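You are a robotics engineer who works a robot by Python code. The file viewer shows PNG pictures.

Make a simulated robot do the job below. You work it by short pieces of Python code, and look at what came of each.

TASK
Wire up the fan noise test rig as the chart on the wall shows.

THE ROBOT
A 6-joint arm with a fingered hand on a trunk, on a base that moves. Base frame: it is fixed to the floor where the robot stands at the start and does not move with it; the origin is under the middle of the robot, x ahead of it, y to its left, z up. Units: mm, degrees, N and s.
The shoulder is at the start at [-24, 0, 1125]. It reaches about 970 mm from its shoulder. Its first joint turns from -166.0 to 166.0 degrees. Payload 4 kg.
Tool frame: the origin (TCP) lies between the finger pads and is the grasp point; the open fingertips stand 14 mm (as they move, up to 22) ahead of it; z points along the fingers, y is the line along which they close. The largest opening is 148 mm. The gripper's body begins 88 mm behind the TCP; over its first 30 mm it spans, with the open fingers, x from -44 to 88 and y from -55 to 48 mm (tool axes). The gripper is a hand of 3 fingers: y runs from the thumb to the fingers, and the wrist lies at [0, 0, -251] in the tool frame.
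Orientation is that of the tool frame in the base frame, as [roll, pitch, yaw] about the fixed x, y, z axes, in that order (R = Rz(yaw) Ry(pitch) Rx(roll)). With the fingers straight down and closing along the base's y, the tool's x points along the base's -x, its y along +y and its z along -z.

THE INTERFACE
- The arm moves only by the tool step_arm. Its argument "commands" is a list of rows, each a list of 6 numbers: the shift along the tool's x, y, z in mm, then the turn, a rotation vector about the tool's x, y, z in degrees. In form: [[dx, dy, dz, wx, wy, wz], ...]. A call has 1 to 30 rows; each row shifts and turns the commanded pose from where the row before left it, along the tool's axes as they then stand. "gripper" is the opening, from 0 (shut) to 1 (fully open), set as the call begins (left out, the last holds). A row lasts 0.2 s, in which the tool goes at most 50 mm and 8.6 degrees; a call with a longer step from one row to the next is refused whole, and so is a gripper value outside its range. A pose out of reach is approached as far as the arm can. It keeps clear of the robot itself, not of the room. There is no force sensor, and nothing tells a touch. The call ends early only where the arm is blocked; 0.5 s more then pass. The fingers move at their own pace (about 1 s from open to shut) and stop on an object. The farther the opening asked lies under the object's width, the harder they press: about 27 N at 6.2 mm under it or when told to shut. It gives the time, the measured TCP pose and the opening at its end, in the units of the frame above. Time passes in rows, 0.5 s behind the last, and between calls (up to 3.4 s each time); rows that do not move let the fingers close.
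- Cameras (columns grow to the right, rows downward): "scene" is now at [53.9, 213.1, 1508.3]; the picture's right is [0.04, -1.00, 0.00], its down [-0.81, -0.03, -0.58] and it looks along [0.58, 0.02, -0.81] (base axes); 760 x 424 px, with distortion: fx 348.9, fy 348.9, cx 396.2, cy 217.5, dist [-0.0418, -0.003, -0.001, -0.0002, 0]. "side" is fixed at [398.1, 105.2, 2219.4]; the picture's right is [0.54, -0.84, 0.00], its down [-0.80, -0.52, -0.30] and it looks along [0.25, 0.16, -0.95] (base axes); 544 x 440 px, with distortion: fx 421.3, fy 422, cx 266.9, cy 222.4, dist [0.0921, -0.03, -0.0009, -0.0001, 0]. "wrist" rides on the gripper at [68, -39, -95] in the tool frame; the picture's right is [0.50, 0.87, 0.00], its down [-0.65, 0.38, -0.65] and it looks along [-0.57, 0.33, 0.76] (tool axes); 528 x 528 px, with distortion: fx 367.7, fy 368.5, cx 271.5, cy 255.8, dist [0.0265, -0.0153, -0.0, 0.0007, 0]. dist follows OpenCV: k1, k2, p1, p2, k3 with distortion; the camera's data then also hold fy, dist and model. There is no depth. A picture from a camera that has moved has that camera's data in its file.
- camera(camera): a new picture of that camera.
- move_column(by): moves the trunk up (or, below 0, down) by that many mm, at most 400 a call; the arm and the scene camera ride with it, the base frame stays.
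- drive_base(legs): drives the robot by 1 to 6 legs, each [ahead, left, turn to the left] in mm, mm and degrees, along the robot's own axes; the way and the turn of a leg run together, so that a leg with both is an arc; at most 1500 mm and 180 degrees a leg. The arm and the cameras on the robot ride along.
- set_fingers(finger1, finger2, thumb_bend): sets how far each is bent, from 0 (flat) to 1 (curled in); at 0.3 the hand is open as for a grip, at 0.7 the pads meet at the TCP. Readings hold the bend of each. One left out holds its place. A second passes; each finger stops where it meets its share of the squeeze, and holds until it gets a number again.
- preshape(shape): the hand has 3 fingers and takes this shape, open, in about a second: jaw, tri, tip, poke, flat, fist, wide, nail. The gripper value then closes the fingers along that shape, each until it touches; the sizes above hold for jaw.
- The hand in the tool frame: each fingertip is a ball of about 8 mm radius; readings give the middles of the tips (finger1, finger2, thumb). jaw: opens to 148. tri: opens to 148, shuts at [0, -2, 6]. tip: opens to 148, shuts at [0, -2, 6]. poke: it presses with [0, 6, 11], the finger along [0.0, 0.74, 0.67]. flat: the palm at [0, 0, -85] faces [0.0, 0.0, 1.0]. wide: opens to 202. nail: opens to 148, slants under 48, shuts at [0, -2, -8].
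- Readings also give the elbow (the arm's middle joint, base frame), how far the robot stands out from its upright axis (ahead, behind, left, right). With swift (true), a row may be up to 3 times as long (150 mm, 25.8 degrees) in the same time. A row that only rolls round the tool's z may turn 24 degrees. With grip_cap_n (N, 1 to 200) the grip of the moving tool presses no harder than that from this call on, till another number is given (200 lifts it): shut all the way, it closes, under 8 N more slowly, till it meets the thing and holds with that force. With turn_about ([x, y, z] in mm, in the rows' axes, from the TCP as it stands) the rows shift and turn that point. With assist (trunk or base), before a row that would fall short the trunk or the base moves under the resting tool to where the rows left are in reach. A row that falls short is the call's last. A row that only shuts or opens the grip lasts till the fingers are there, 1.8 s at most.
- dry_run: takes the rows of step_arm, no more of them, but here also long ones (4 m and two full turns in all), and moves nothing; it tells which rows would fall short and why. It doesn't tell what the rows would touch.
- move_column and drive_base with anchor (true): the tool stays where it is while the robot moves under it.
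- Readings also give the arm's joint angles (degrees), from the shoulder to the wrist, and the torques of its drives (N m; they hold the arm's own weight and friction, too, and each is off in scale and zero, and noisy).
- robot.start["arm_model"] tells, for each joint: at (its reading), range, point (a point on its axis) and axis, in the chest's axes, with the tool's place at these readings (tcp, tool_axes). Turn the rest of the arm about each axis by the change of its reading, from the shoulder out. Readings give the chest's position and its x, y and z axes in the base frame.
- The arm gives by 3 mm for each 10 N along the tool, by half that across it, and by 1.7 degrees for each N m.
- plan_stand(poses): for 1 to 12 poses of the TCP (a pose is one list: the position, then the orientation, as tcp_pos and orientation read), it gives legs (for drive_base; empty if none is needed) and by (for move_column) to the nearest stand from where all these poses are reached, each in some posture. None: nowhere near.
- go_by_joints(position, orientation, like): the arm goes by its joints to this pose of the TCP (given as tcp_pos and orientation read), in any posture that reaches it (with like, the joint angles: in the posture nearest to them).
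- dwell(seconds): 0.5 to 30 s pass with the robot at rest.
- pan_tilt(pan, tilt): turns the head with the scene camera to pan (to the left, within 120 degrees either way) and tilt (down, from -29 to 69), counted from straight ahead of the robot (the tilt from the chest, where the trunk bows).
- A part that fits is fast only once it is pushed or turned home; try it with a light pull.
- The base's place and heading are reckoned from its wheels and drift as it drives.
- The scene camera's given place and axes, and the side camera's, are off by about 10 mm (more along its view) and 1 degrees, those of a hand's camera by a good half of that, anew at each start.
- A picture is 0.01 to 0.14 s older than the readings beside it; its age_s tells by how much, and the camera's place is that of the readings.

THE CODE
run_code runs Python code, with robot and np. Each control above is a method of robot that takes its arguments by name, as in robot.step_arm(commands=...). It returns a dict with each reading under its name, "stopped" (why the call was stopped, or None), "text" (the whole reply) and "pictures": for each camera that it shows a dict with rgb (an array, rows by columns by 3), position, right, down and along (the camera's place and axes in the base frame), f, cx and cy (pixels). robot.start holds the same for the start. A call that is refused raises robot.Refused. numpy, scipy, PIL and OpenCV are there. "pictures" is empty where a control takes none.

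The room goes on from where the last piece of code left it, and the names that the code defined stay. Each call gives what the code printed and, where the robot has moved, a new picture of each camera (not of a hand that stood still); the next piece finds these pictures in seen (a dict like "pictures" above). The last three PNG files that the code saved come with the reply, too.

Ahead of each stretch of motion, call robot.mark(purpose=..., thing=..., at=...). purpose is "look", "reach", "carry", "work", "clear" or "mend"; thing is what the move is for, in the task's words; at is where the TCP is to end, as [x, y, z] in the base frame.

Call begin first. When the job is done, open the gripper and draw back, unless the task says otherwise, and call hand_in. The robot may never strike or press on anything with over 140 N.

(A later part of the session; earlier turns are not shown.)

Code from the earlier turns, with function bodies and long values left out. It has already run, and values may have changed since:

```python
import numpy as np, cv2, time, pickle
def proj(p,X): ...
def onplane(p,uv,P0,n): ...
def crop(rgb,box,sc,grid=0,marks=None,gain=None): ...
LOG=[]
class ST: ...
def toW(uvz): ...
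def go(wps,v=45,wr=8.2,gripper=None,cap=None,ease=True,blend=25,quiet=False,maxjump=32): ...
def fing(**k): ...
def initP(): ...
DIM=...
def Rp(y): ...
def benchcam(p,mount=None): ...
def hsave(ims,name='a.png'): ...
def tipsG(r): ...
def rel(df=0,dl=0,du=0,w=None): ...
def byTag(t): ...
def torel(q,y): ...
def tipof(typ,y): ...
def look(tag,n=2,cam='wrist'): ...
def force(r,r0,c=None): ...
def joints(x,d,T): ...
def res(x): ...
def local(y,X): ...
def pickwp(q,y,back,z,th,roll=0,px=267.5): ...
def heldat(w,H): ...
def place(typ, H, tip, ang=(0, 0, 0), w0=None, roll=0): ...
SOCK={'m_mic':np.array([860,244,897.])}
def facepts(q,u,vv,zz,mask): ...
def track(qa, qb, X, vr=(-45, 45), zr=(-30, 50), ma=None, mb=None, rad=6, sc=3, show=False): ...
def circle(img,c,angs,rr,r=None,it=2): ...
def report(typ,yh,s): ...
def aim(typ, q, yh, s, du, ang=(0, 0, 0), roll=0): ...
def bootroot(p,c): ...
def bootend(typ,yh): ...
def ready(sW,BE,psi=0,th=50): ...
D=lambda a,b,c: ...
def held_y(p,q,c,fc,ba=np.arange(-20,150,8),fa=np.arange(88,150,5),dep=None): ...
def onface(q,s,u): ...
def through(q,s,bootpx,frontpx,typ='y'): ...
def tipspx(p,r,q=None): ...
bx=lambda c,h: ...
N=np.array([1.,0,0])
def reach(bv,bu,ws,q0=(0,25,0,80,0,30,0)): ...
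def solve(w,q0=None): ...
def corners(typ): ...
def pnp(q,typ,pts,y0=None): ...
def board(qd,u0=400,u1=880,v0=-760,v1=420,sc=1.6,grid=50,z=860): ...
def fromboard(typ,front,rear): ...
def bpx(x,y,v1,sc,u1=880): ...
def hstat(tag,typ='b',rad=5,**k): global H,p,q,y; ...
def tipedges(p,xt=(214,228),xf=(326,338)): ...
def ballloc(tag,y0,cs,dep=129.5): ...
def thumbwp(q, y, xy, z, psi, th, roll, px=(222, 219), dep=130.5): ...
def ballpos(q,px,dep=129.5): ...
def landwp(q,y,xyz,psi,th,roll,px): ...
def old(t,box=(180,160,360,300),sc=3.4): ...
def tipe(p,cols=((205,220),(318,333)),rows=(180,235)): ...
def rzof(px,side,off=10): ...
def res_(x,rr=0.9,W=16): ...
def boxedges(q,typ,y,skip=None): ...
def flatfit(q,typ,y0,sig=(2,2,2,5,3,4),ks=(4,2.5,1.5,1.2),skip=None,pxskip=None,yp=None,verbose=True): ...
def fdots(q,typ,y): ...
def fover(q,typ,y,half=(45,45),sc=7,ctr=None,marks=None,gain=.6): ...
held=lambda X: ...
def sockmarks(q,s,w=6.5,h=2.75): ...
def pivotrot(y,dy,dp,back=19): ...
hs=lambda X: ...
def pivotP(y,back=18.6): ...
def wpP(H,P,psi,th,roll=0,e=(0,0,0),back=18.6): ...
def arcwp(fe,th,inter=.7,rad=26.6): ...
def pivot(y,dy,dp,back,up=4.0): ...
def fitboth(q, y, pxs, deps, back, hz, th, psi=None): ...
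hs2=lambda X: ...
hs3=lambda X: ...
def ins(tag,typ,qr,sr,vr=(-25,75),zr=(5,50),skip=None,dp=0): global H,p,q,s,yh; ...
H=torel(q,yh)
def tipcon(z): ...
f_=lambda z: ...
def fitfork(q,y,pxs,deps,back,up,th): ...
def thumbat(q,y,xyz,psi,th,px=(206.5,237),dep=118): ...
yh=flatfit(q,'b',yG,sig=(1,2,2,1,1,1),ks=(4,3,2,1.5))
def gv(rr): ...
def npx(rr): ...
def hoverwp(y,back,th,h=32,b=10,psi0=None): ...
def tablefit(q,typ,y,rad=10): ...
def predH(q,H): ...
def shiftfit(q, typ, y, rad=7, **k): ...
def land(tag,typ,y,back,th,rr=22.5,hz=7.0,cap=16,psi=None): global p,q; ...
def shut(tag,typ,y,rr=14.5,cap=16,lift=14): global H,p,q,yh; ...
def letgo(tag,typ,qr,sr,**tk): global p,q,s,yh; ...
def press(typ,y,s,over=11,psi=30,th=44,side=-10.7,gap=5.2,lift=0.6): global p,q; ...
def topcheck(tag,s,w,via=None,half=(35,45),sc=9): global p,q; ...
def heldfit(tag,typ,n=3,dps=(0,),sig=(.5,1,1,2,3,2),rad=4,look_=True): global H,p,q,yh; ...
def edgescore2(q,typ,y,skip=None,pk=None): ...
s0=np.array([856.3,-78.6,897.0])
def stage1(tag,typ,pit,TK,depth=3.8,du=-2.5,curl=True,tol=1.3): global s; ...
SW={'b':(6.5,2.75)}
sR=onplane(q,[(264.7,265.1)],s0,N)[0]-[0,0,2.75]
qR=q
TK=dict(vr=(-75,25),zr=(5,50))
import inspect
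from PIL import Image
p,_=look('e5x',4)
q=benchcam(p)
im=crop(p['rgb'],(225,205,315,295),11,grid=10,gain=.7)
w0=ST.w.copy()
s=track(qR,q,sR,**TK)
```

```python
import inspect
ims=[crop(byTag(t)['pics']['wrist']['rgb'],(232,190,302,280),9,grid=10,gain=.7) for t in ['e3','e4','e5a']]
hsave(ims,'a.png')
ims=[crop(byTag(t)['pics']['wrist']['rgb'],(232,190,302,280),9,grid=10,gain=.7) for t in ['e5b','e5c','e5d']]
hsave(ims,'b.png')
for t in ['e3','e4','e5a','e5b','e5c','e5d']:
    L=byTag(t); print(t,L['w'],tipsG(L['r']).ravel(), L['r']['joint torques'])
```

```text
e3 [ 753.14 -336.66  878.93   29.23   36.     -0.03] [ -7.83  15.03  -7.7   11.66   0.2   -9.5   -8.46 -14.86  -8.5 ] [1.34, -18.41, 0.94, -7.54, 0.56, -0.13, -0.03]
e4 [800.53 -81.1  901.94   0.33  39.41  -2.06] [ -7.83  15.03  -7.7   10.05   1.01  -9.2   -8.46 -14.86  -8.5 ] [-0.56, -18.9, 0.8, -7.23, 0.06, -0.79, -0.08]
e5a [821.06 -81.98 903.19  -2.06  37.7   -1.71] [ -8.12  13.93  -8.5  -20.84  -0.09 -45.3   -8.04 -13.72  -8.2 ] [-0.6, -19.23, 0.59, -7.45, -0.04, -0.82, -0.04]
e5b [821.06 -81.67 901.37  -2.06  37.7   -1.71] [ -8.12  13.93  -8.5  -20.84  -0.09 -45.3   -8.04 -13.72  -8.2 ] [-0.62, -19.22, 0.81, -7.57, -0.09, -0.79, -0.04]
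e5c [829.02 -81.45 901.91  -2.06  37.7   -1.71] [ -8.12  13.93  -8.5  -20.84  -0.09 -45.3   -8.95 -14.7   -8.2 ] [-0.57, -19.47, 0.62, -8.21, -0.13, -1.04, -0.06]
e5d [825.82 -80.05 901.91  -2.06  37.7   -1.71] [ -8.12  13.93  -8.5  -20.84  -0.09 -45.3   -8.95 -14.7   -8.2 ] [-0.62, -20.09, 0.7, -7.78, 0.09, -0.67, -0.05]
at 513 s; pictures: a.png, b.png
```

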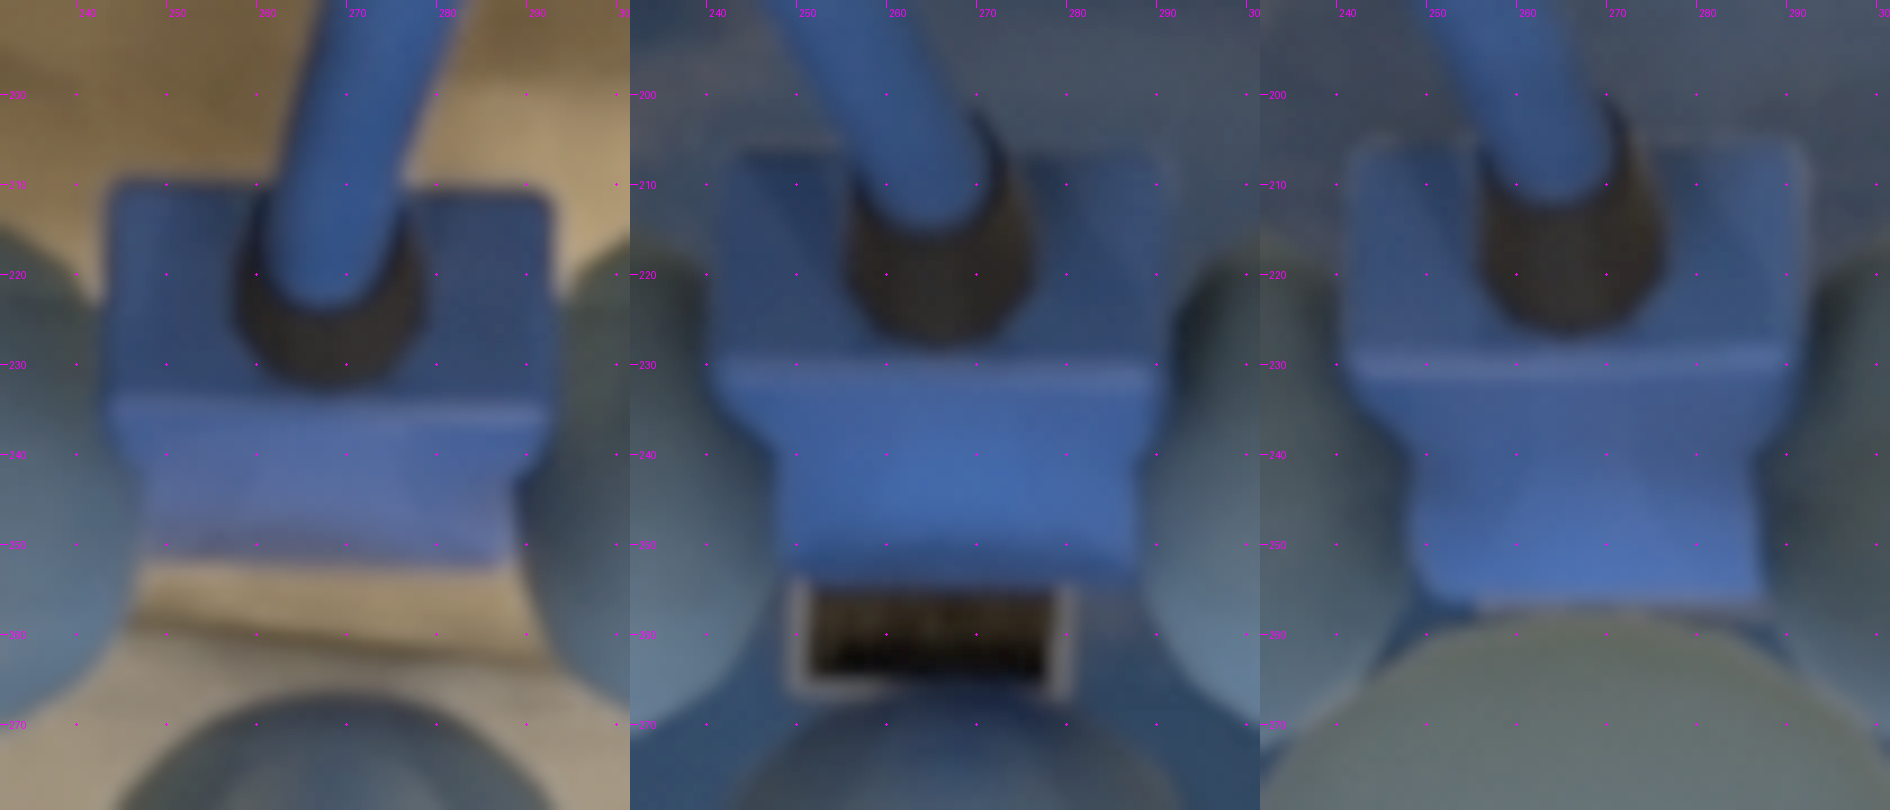

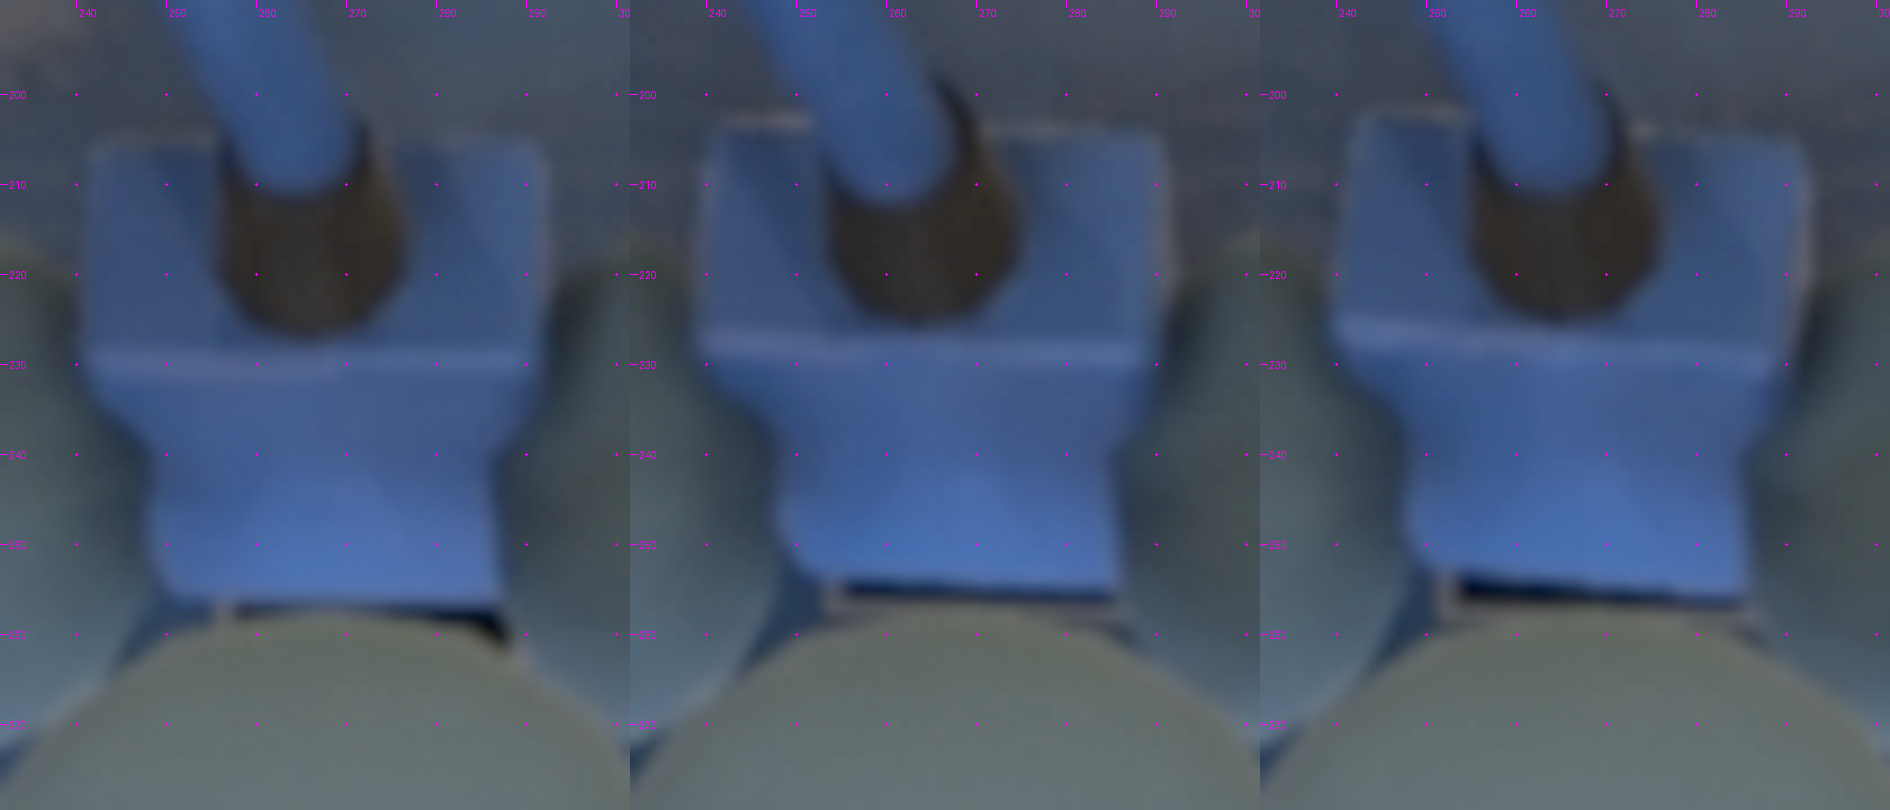

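```python
def refit(tag,y0,pk,sig=(2,1,1,4,3,3)):
    L=byTag(tag); qq=benchcam(L['pics']['wrist'])
    y1=flatfit(qq,'b',y0,sig=sig,ks=(2,1.5,1.2,1.0),pxskip=pk,verbose=False); ss=track(qR,qq,sR,**TK)
    print(tag,y1,'tip-s',tipof('b',y1)-ss,'cam',qq['position']); return qq,y1,ss
pk=lambda U:(np.hypot(U[:,0]-266,U[:,1]-301)<44)|((U[:,0]>282)&(U[:,1]>231))|((U[:,0]<252)&(U[:,1]>230)&(U[:,1]<247))
ims=[]
for t in ['e5b','e5c','e5d']:
    qq=benchcam(byTag(t)['pics']['wrist']); y0=pivot(predH(qq,H),5.5,0,28)
    if t=='e5b': y0[5]-=4; y0[:3]+=[1.5,0,0]
    if t=='e5c': y0[5]-=2; y0[1]-=.3
    qq,y1,ss=refit(t,y0,pk); ims.append(fover(qq,'b',y1,(35,45),9,ctr=(267,235),marks=sockmarks(qq,ss,*SW['b'])))
hsave(ims)
```

```text
track [-1.88 -0.34] ncc 0.98 area 1612
e5b [841.89 -80.81 895.35   1.01   5.35  -0.19] tip-s [-6.54  0.1  -0.2 ] cam [705.07 -75.16 926.48]
track [-0.35  0.43] ncc 0.97 area 1460
e5c [847.81 -78.61 896.49   2.76   5.06   2.34] tip-s [-0.63  1.    0.13] cam [711.3  -73.3  928.29]
track [-0.73  0.18] ncc 0.97 area 1466
e5d [847.55 -78.57 896.32   1.46   5.55   5.1 ] tip-s [-0.89  1.25  0.29] cam [710.37 -73.09 928.3 ]
at 513 s; pictures: a.png
```

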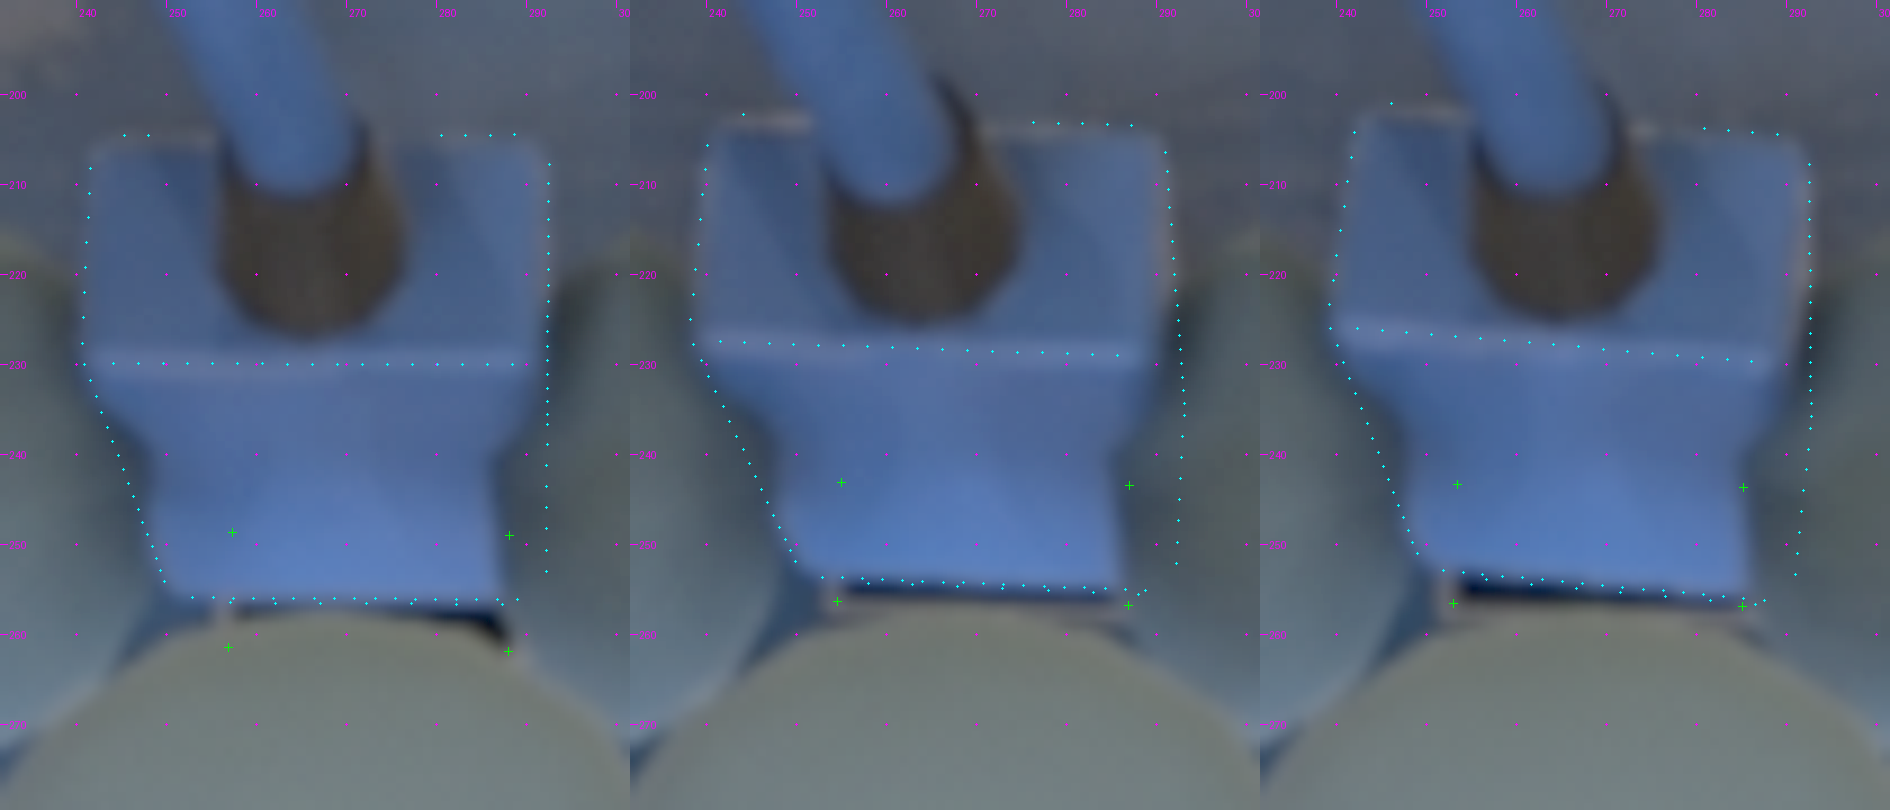

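```python
q,yh,s=qq,y1,ss; H=torel(q,yh)
w=aim('b',q,yh,s+[0,-.3,0],-3,ang=(0,5,0.5)); print(w,ST.w)
robot.mark(purpose='mend',thing='blue plug to LOGGER LEFT',at=list(np.round(toW(w[:3]),0)))
go([ST.w+[-3,0,0,0,0,0],w+[-3,0,0,0,0,0],w],v=3,wr=3,blend=1)
p,_=look('e5e',4); q=benchcam(p)
q,yh,s=refit('e5e',predH(q,H),pk); H=torel(q,yh)
hsave([fover(q,'b',yh,(45,45),10,ctr=(267,240),marks=sockmarks(q,s,*SW['b'])),crop(p['rgb'],(222,195,312,285),10,grid=10,gain=.7)])
```

```text
[823.72 -80.05 901.59  -3.88  37.31  -6.27] [825.82 -80.05 901.91  -2.06  37.7   -1.71]
t 514.4 6 rows; at [823.72 -80.05 901.59  -3.88  37.31  -6.27] err [-1.6   1.92  1.46  0.15 -0.18  0.27] q [-16.8, 20.9, 0.0, 86.2, -38.2, 31.5, -16.5]
track [-1.12  1.36] ncc 0.97 area 1412
e5e [843.74 -79.16 896.82   0.06   5.46   1.07] tip-s [-4.7   0.86 -0.4 ] cam [707.56 -66.81 929.3 ]
at 514 s; pictures: scene, wrist, side, a.png
```

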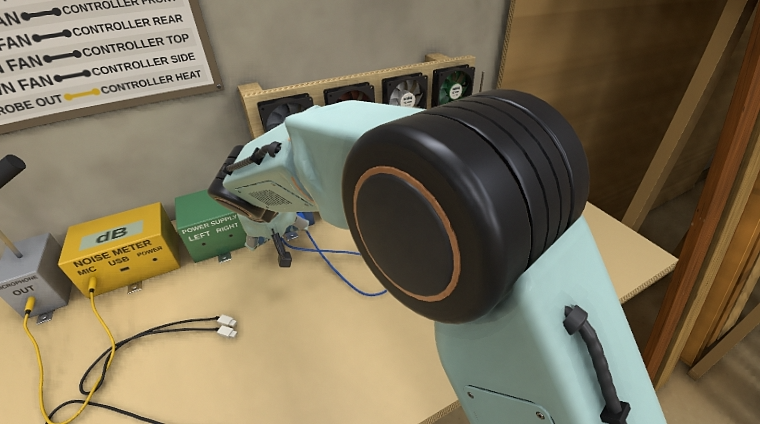

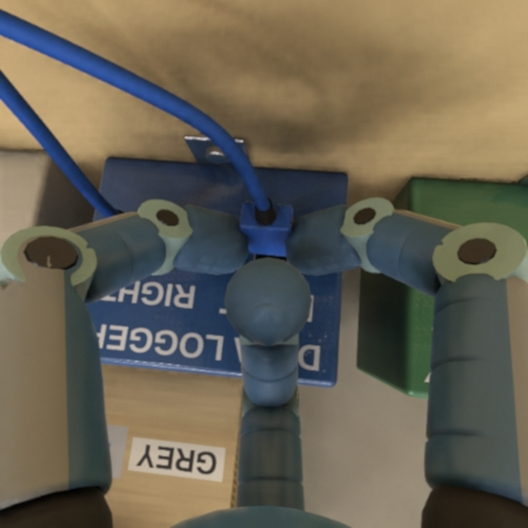

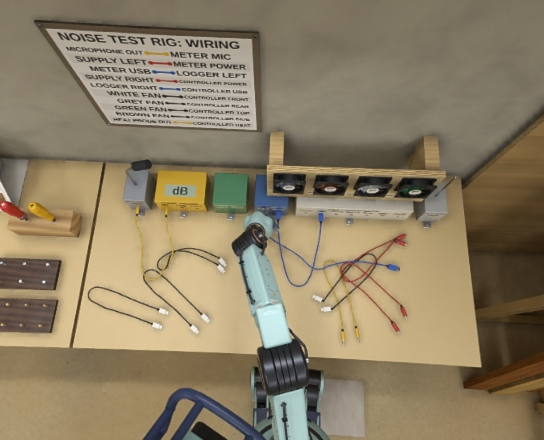

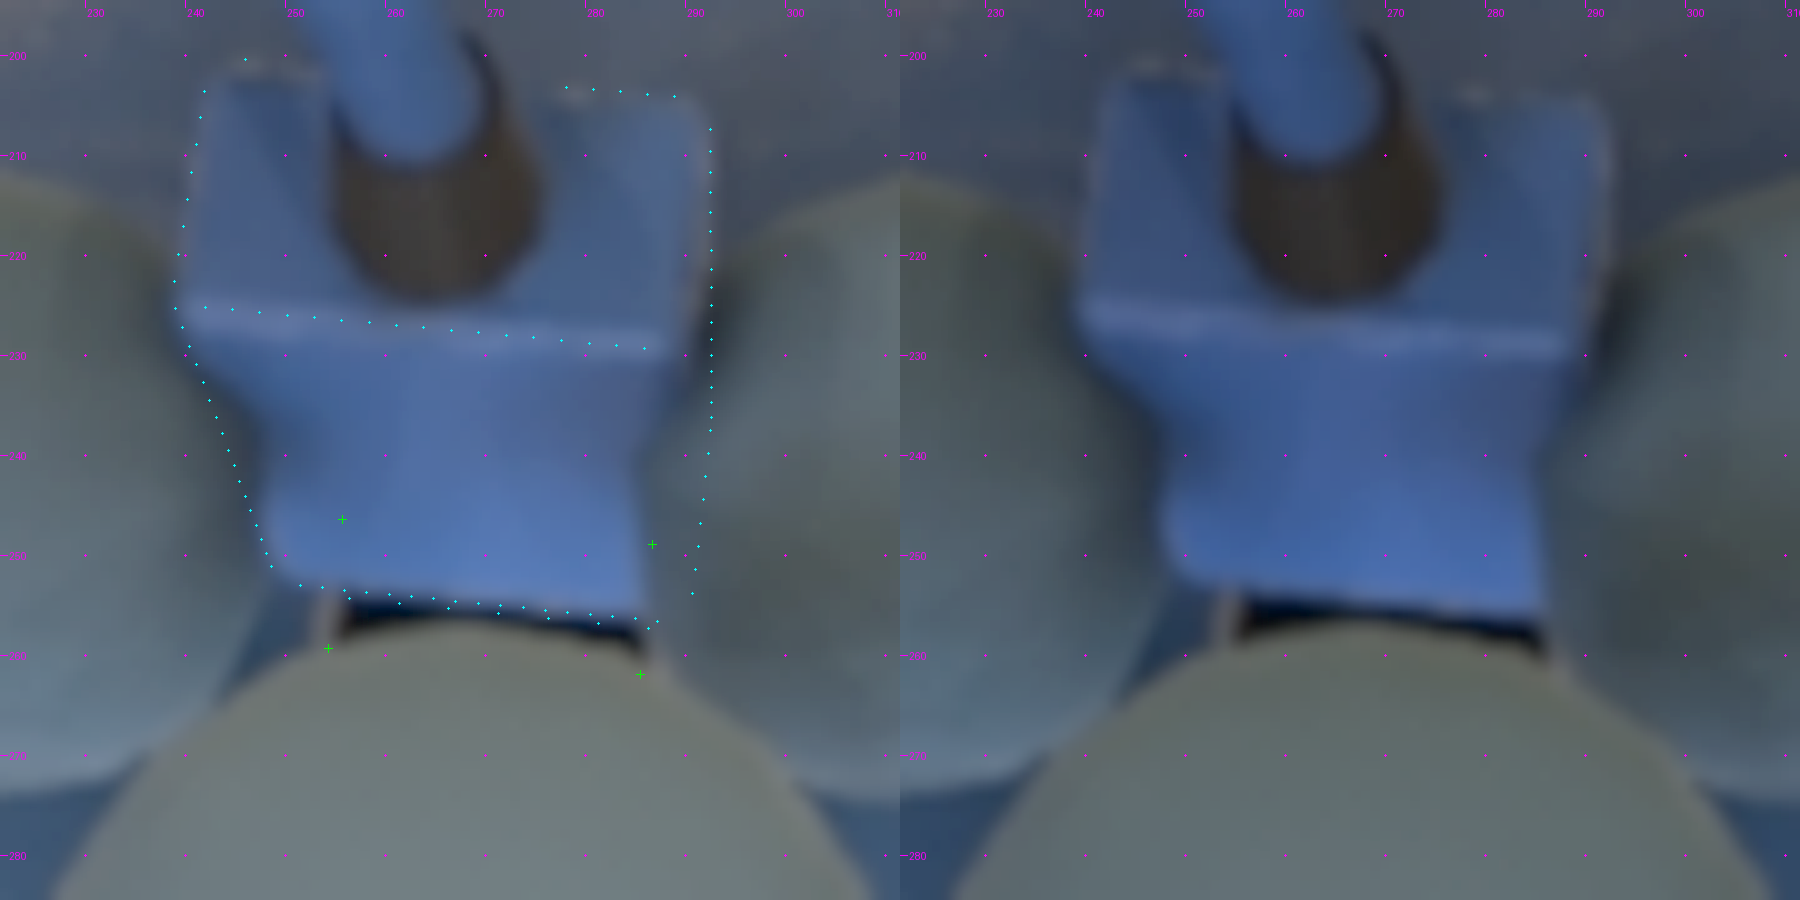

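```python
r0=ST.r; w0=ST.w.copy()
robot.mark(purpose='work',thing='blue plug into LOGGER LEFT',at=list(np.round(toW(w0[:3]+[9,0,0]),0)))
go([w0+[1,-.9,.3,0,0,0],w0+[9.3,-.9,.3,0,0,0]],v=2.2,blend=1)
p,_=look('e5f',4); q=benchcam(p)
q,yh,s=refit('e5f',predH(q,H),pk); print('slip',yh[:3]-predH(q,H)[:3],force(ST.r,r0)[0],tipsG(ST.r).ravel()); H=torel(q,yh)
hsave([fover(q,'b',yh,(45,45),10,ctr=(267,240),marks=sockmarks(q,s,*SW['b'])),crop(p['rgb'],(222,195,312,285),10,grid=10,gain=.7)])
```

```text
t 515.7 6 rows; at [833.02 -80.95 901.89  -3.88  37.31  -6.27] err [-2.11  2.71  2.26  0.15 -0.18  0.27] q [-16.5, 22.2, 0.0, 84.0, -36.9, 32.1, -18.1]
track [-0.92  0.1 ] ncc 0.97 area 1216
e5f [855.05 -79.4  894.82   1.82   6.38  -1.18] tip-s [ 6.6   0.66 -1.02] cam [717.21 -67.21 928.41]
slip [ 1.7   0.19 -0.98] [ 3.27 -0.64  0.23] [ -8.12  13.93  -8.5  -20.84  -0.09 -45.3   -8.95 -14.7   -8.2 ]
at 516 s; pictures: scene, wrist, side, a.png
```

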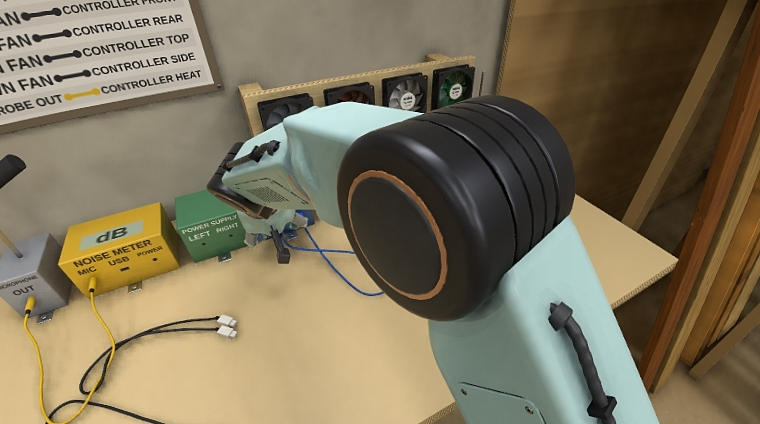

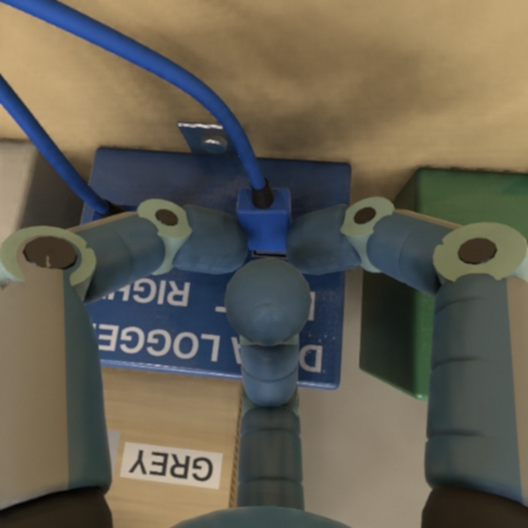

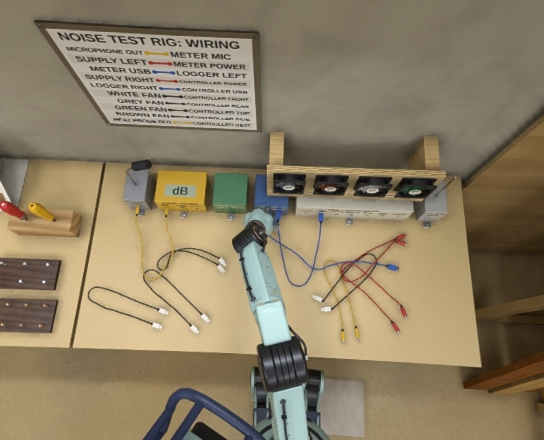

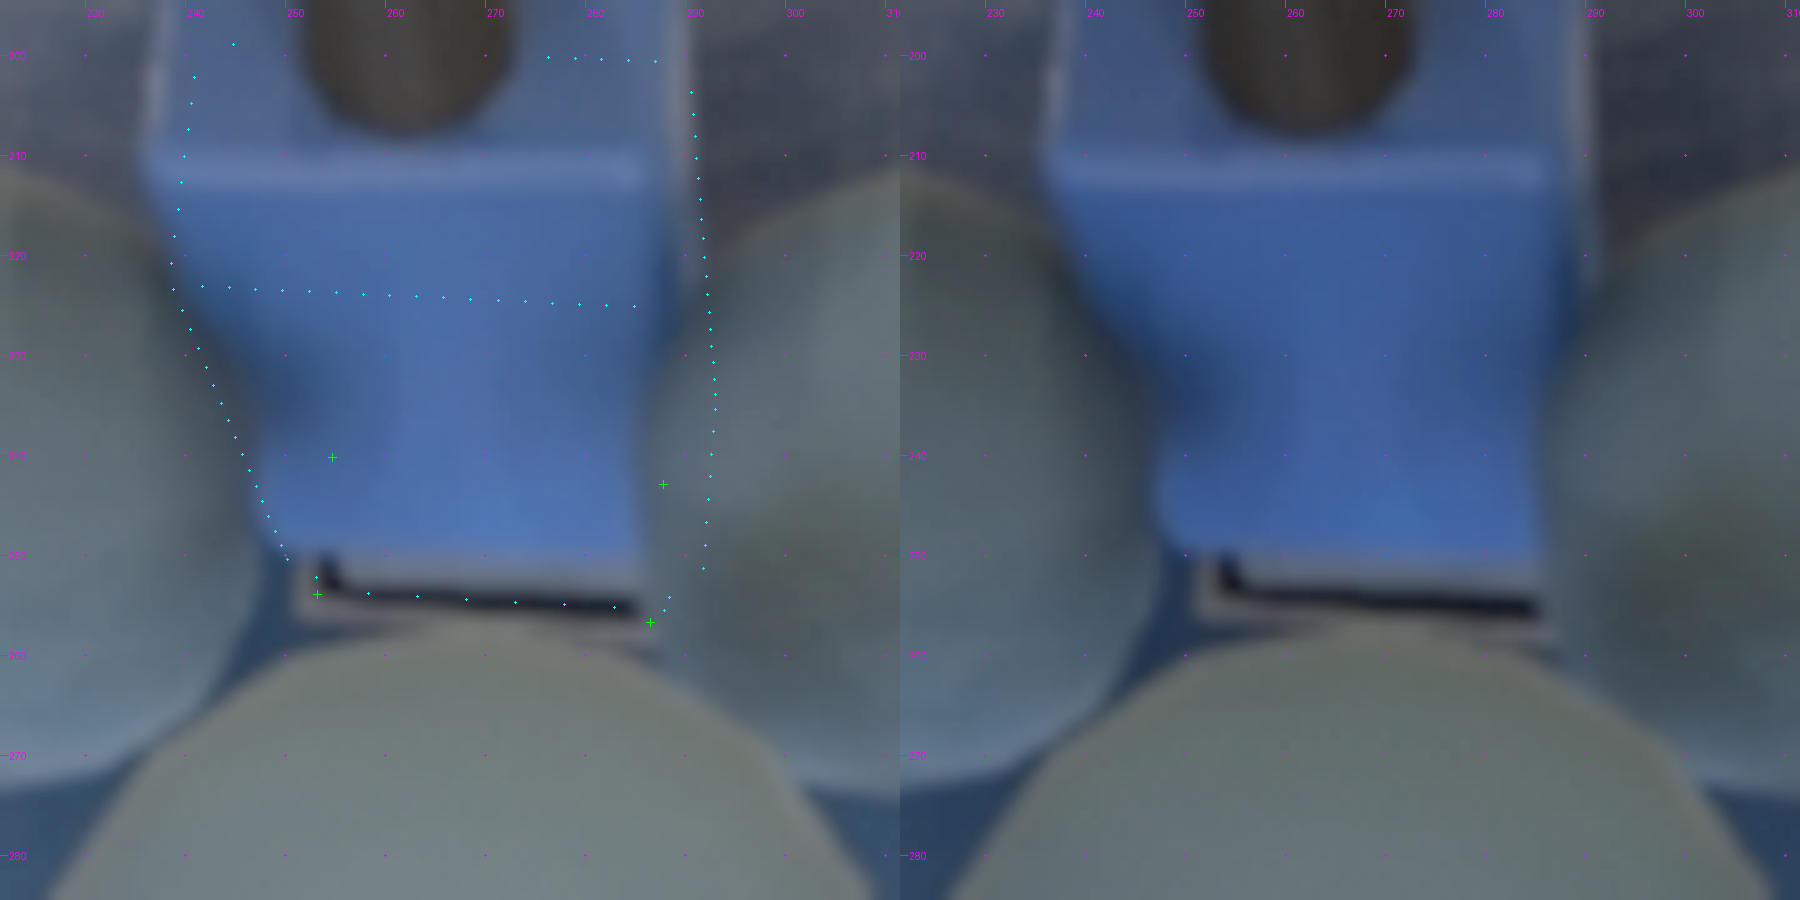

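```python
y0=yh.copy(); y0[4]=14; y0[3]=2; y0[5]=-3; y0[:3]=s+[1.5,0,0]-DIM['b']['Lp']*Rp(y0)[:,0]
pk2=lambda U:(np.hypot(U[:,0]-266,U[:,1]-301)<44)|((U[:,0]>282)&(U[:,1]>224))|((U[:,0]<252)&(U[:,1]>224)&(U[:,1]<244))
y1=shiftfit(q,'b',y0,rad=4,sig=(3,1,1,4,4,3),ks=(3,2,1.5,1.2,1),pxskip=pk2,verbose=False)
print(y1,tipof('b',y1)-s)
hsave([fover(q,'b',y1,(45,45),10,ctr=(267,225),marks=sockmarks(q,s,*SW['b']))])
```

```text
[848.58 -79.34 895.22   2.38  10.96  -4.64] [0.03 0.79 0.  ]
at 516 s; pictures: a.png
```

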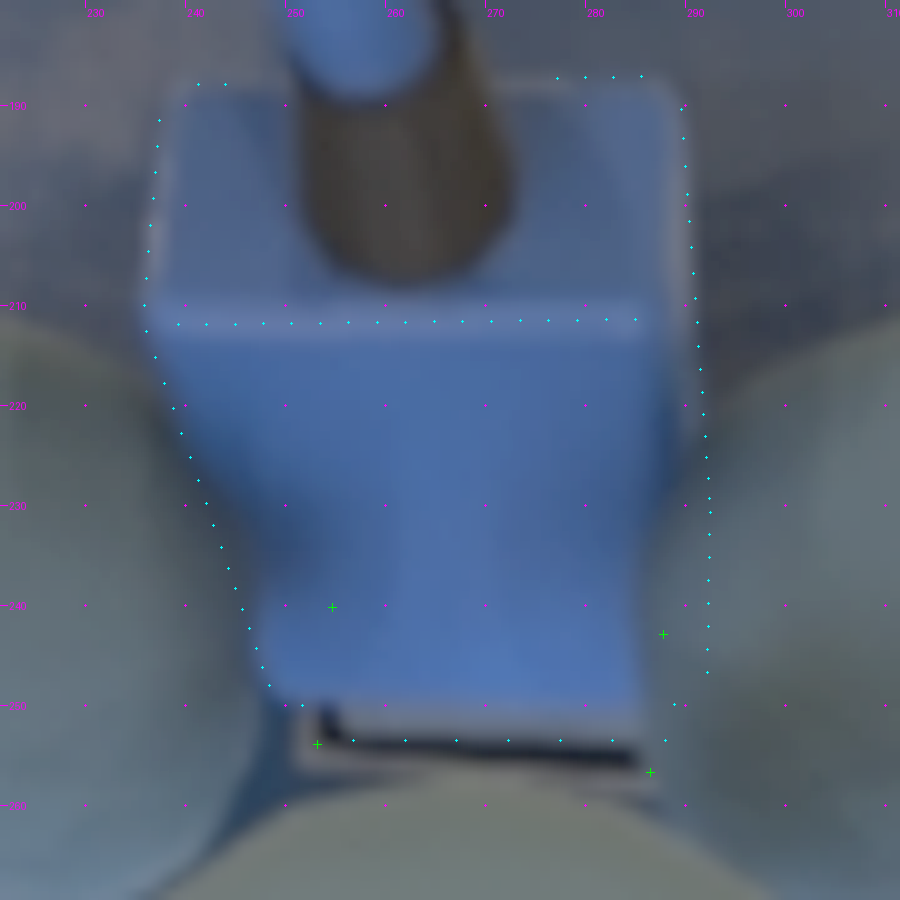

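```python
print([(i,l.get('tag')) for i,l in list(enumerate(LOG))[-45:]])
```

```text
[(231, 'c36'), (232, 'c37'), (233, 'c38'), (234, 'c39'), (235, 'c40'), (236, 'c41'), (237, 'c42'), (238, 'c43'), (239, 'c43'), (240, 'c44'), (241, 'c45'), (242, 'c45b'), (243, 'c46'), (244, 'c47'), (245, 'c48'), (246, 'c49_0'), (247, 'c49_1'), (248, 'c50'), (249, 'c51'), (250, 'c52_0'), (251, 'c52_1'), (252, 'c53'), (253, 'c54'), (254, 'd1'), (255, 'd2'), (256, 'd3'), (257, 'd4'), (258, 'd5'), (259, 'd6'), (260, 'd7'), (261, 'd8'), (262, 'd9'), (263, 'press'), (264, 'd10'), (265, 'e1'), (266, 'e2'), (267, 'e3'), (268, 'e4'), (269, 'e5a'), (270, 'e5b'), (271, 'e5c'), (272, 'e5x'), (273, 'e5d'), (274, 'e5e'), (275, 'e5f')]
at 516 s; pictures: none, as the robot has not moved
```

```python
ims=[crop(byTag(t)['pics']['wrist']['rgb'],(230,185,305,275),8,grid=10,gain=.7) for t in ['d6','d7','d8']]
hsave(ims,'a.png')
ims=[crop(byTag(t)['pics']['wrist']['rgb'],(230,185,305,275),8,grid=10,gain=.7) for t in ['c45','c46','c47']]
hsave(ims,'b.png')
for t in ['c43','c44','c45','c46','c47','d5','d6','d7','d8','e5f']:
    L=byTag(t); print(t,L['w'],benchcam(L['pics']['wrist'])['position'],L['r']['bend'], L['r']['joint torques'])
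```

```text
c43 [ 827.71 -134.78  896.55    1.5    37.      0.  ] [ 703.98 -175.36  921.98] [0.63, 1.0, 0.63] [3.4, -18.61, 0.65, -9.94, 1.0, -2.61, -0.05]
c44 [ 827.71 -134.78  896.55    1.5    37.      0.  ] [ 703.98 -175.36  921.98] [0.63, 1.0, 0.63] [3.4, -18.61, 0.65, -9.94, 1.0, -2.61, -0.05]
c45 [ 820.71 -134.78  895.55    1.5    37.      0.  ] [ 700.15 -176.29  919.45] [0.57, 1.0, 0.56] [0.16, -19.49, 0.65, -7.27, 0.64, -0.14, -0.02]
c46 [ 815. -135.  965.    2.   27.    0.] [ 700.21 -135.92 1007.5 ] [0.57, 1.0, 0.56] [0.05, -19.66, 0.84, -7.71, 0.21, -0.73, -0.12]
c47 [ 803.  -131.5  919.     0.    43.     0. ] [ 679.67 -128.68  929.05] [0.71, 0.77, 0.65] [-0.32, -17.45, 0.86, -7.74, 0.15, -0.77, -0.08]
d5 [ 820.02 -270.87  903.76   -0.3    35.5     1.49] [ 705.07 -267.32  934.72] [0.7, 1.0, 0.58] [0.39, -19.08, 0.92, -7.57, 0.26, -0.87, -0.05]
d6 [ 823.26 -271.49  901.41   -0.05   37.98    0.11] [ 706.77 -267.36  927.48] [0.7, 1.0, 0.58] [0.39, -18.9, 0.77, -7.87, 0.2, -0.76, -0.03]
d7 [ 829.04 -272.48  901.51   -0.05   37.98    0.11] [ 713.12 -268.01  928.71] [0.71, 1.0, 0.58] [0.58, -19.63, 0.83, -8.36, 0.44, -1.39, -0.08]
d8 [ 829.04 -272.48  901.51   -0.05   37.98    0.11] [ 713.78 -268.28  927.9 ] [0.56, 1.0, 0.41] [0.47, -19.42, 0.88, -7.64, 0.3, -0.76, -0.07]
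e5f [833.02 -80.95 901.89  -3.88  37.31  -6.27] [717.21 -67.21 928.41] [0.71, 1.0, 0.58] [-0.05, -20.64, 0.68, -8.39, -0.39, -1.08, 0.0]
at 516 s; pictures: a.png, b.png
```

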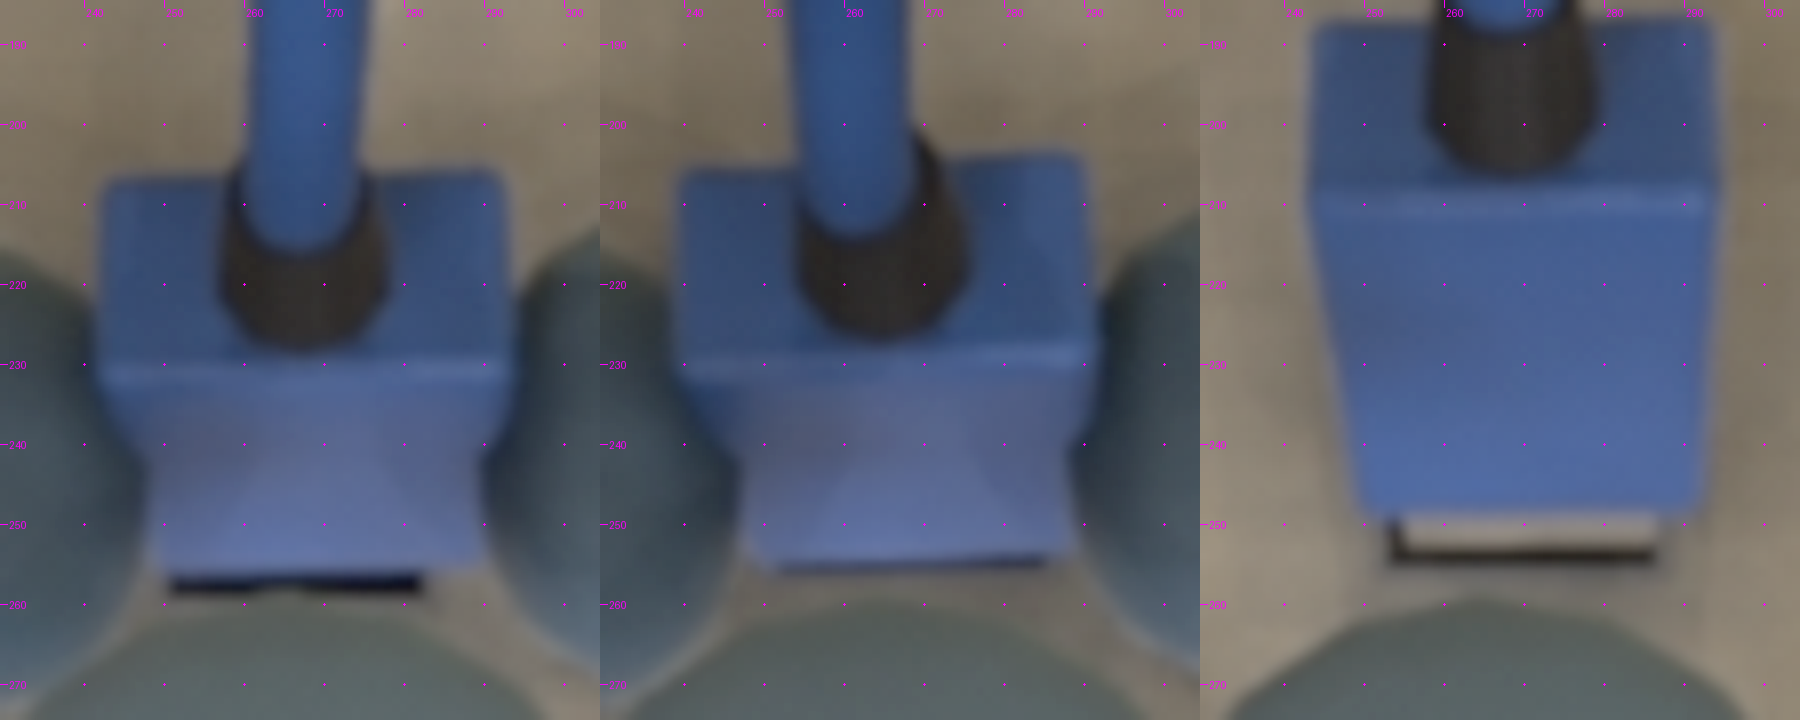

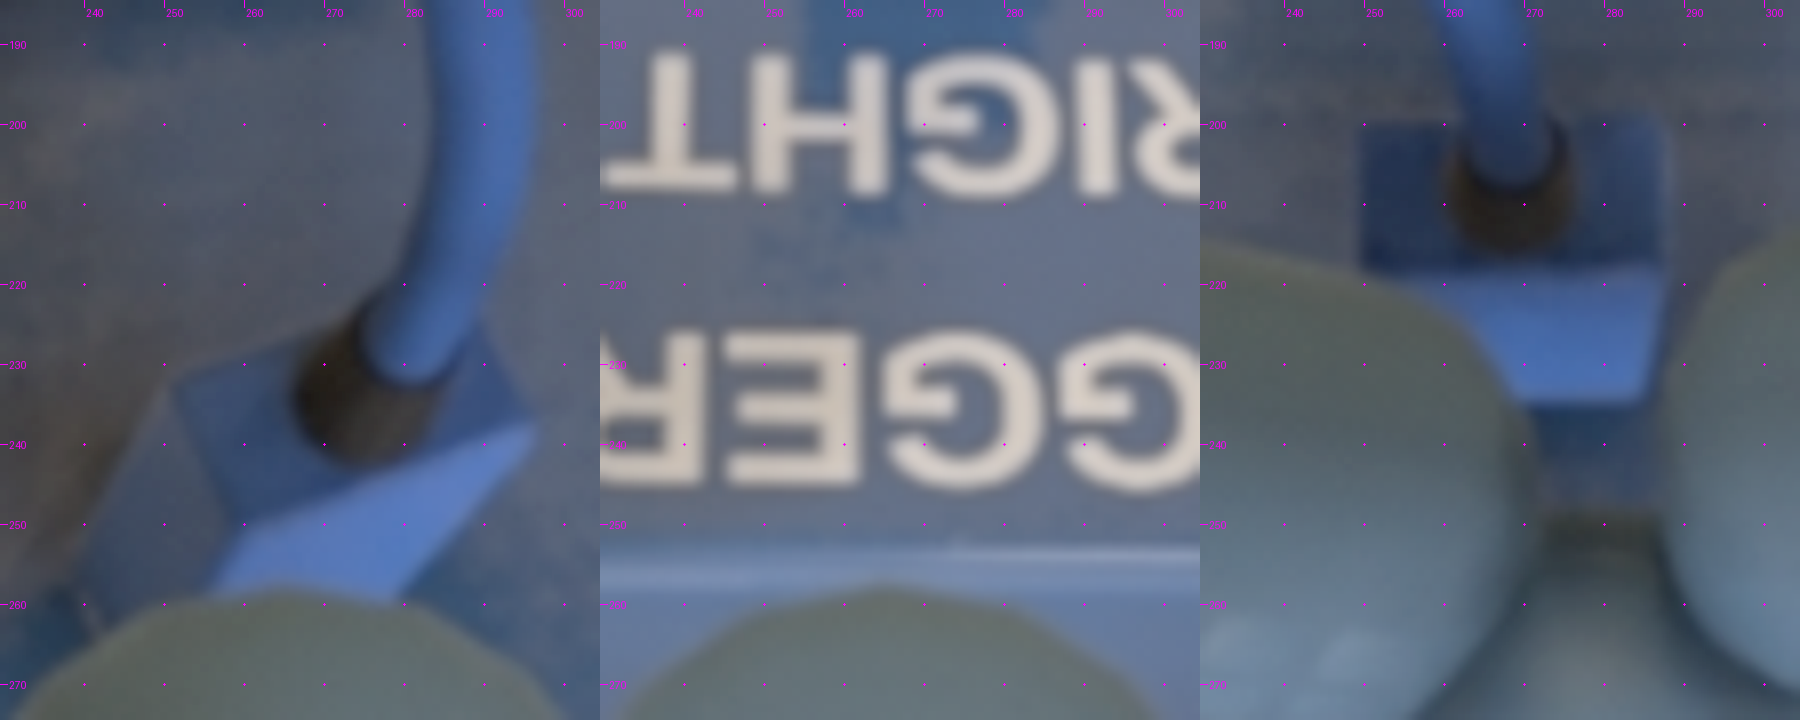

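```python
q8=benchcam(byTag('d8')['pics']['wrist'])
print(SOCK['c_usb'],SOCK['l_l'])
N=np.array([1.,0,0])
s8=onplane(q8,[(269.5,254.8)],np.array(SOCK['c_usb'],float),N)[0]-[0,0,2.75]; print(s8)
ims=[]
for qq,ss,pp,c in [(q8,s8,lambda U:(np.hypot(U[:,0]-266,U[:,1]-301)<42),(267,225)),(q,s,pk2,(267,225))]:
    for d0 in (0,2,4):
        y0=np.r_[0,0,0,1,12,-2.]; y0[:3]=ss+[d0,0,0]-DIM['b']['Lp']*Rp(y0)[:,0]
        yy=shiftfit(qq,'b',y0,rad=4,sig=(3,1,1,4,4,3),ks=(3,2,1.5,1.2,1),pxskip=pp,verbose=False); print(d0,yy[3:],tipof('b',yy)-ss)
    ims.append(fover(qq,'b',yy,(45,45),10,ctr=c,marks=sockmarks(qq,ss,*SW['b'])))
hsave(ims)
```

```text
[ 854.3 -269.   896.5] [856.3 -78.5 896.5]
[ 854.3  -268.29  897.11]
0 [ 1.42 13.76 -0.26] [ 2.77  0.73 -0.31]
2 [ 1.43 13.7  -0.29] [ 2.86  0.74 -0.37]
4 [ 1.4  13.56 -0.17] [ 2.91  0.72 -0.46]
0 [ 2.3 11.  -4.6] [-0.06  0.76  0.06]
2 [ 2.25 10.86 -4.61] [ 0.    0.73 -0.04]
4 [ 2.26 10.88 -4.52] [ 0.17  0.71 -0.08]
at 516 s; pictures: a.png
```

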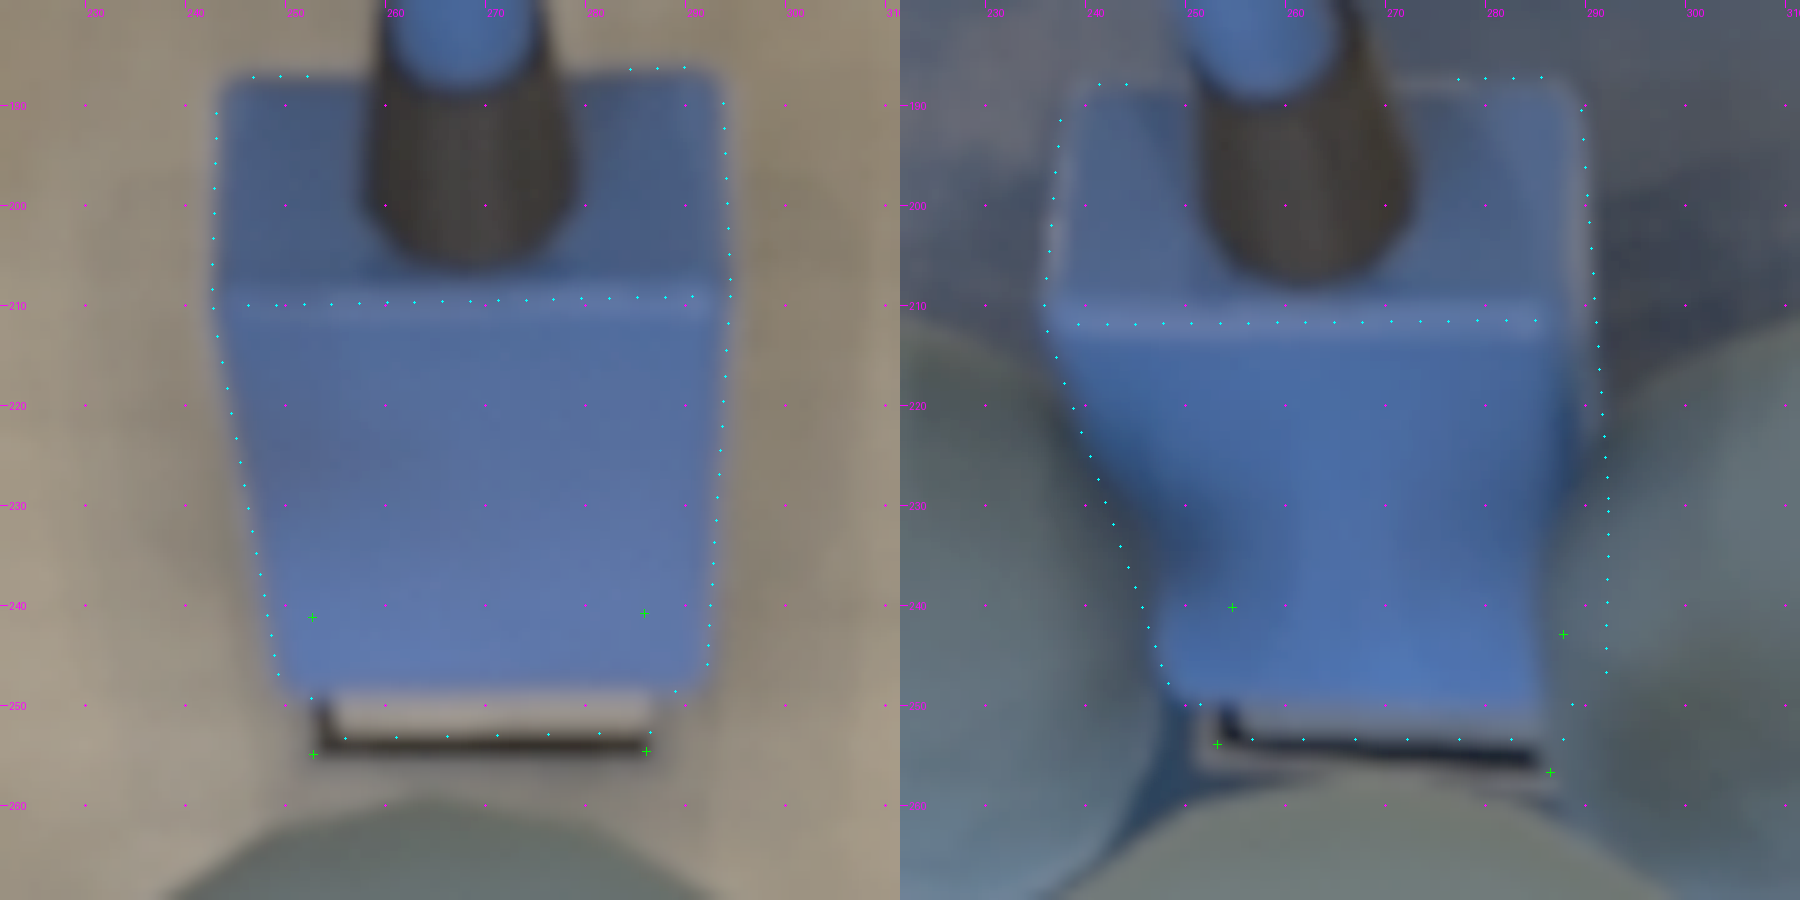

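```python
im=letgo('e6','b',qR,sR,**TK); hsave([im])
```

```text
bend [0.52, 0.98, 0.48] tips [-21.77  36.7    0.6  -20.5    0.29 -43.6  -17.07 -29.17  -5.  ] gap 50.3 
track [-1.07  0.14] ncc 0.95 area 1228
hanging [-1.06  2.94 -4.  ] tip-socket [ 1.41 -1.94  0.37]
at 517 s; pictures: scene, wrist, side, a.png
```

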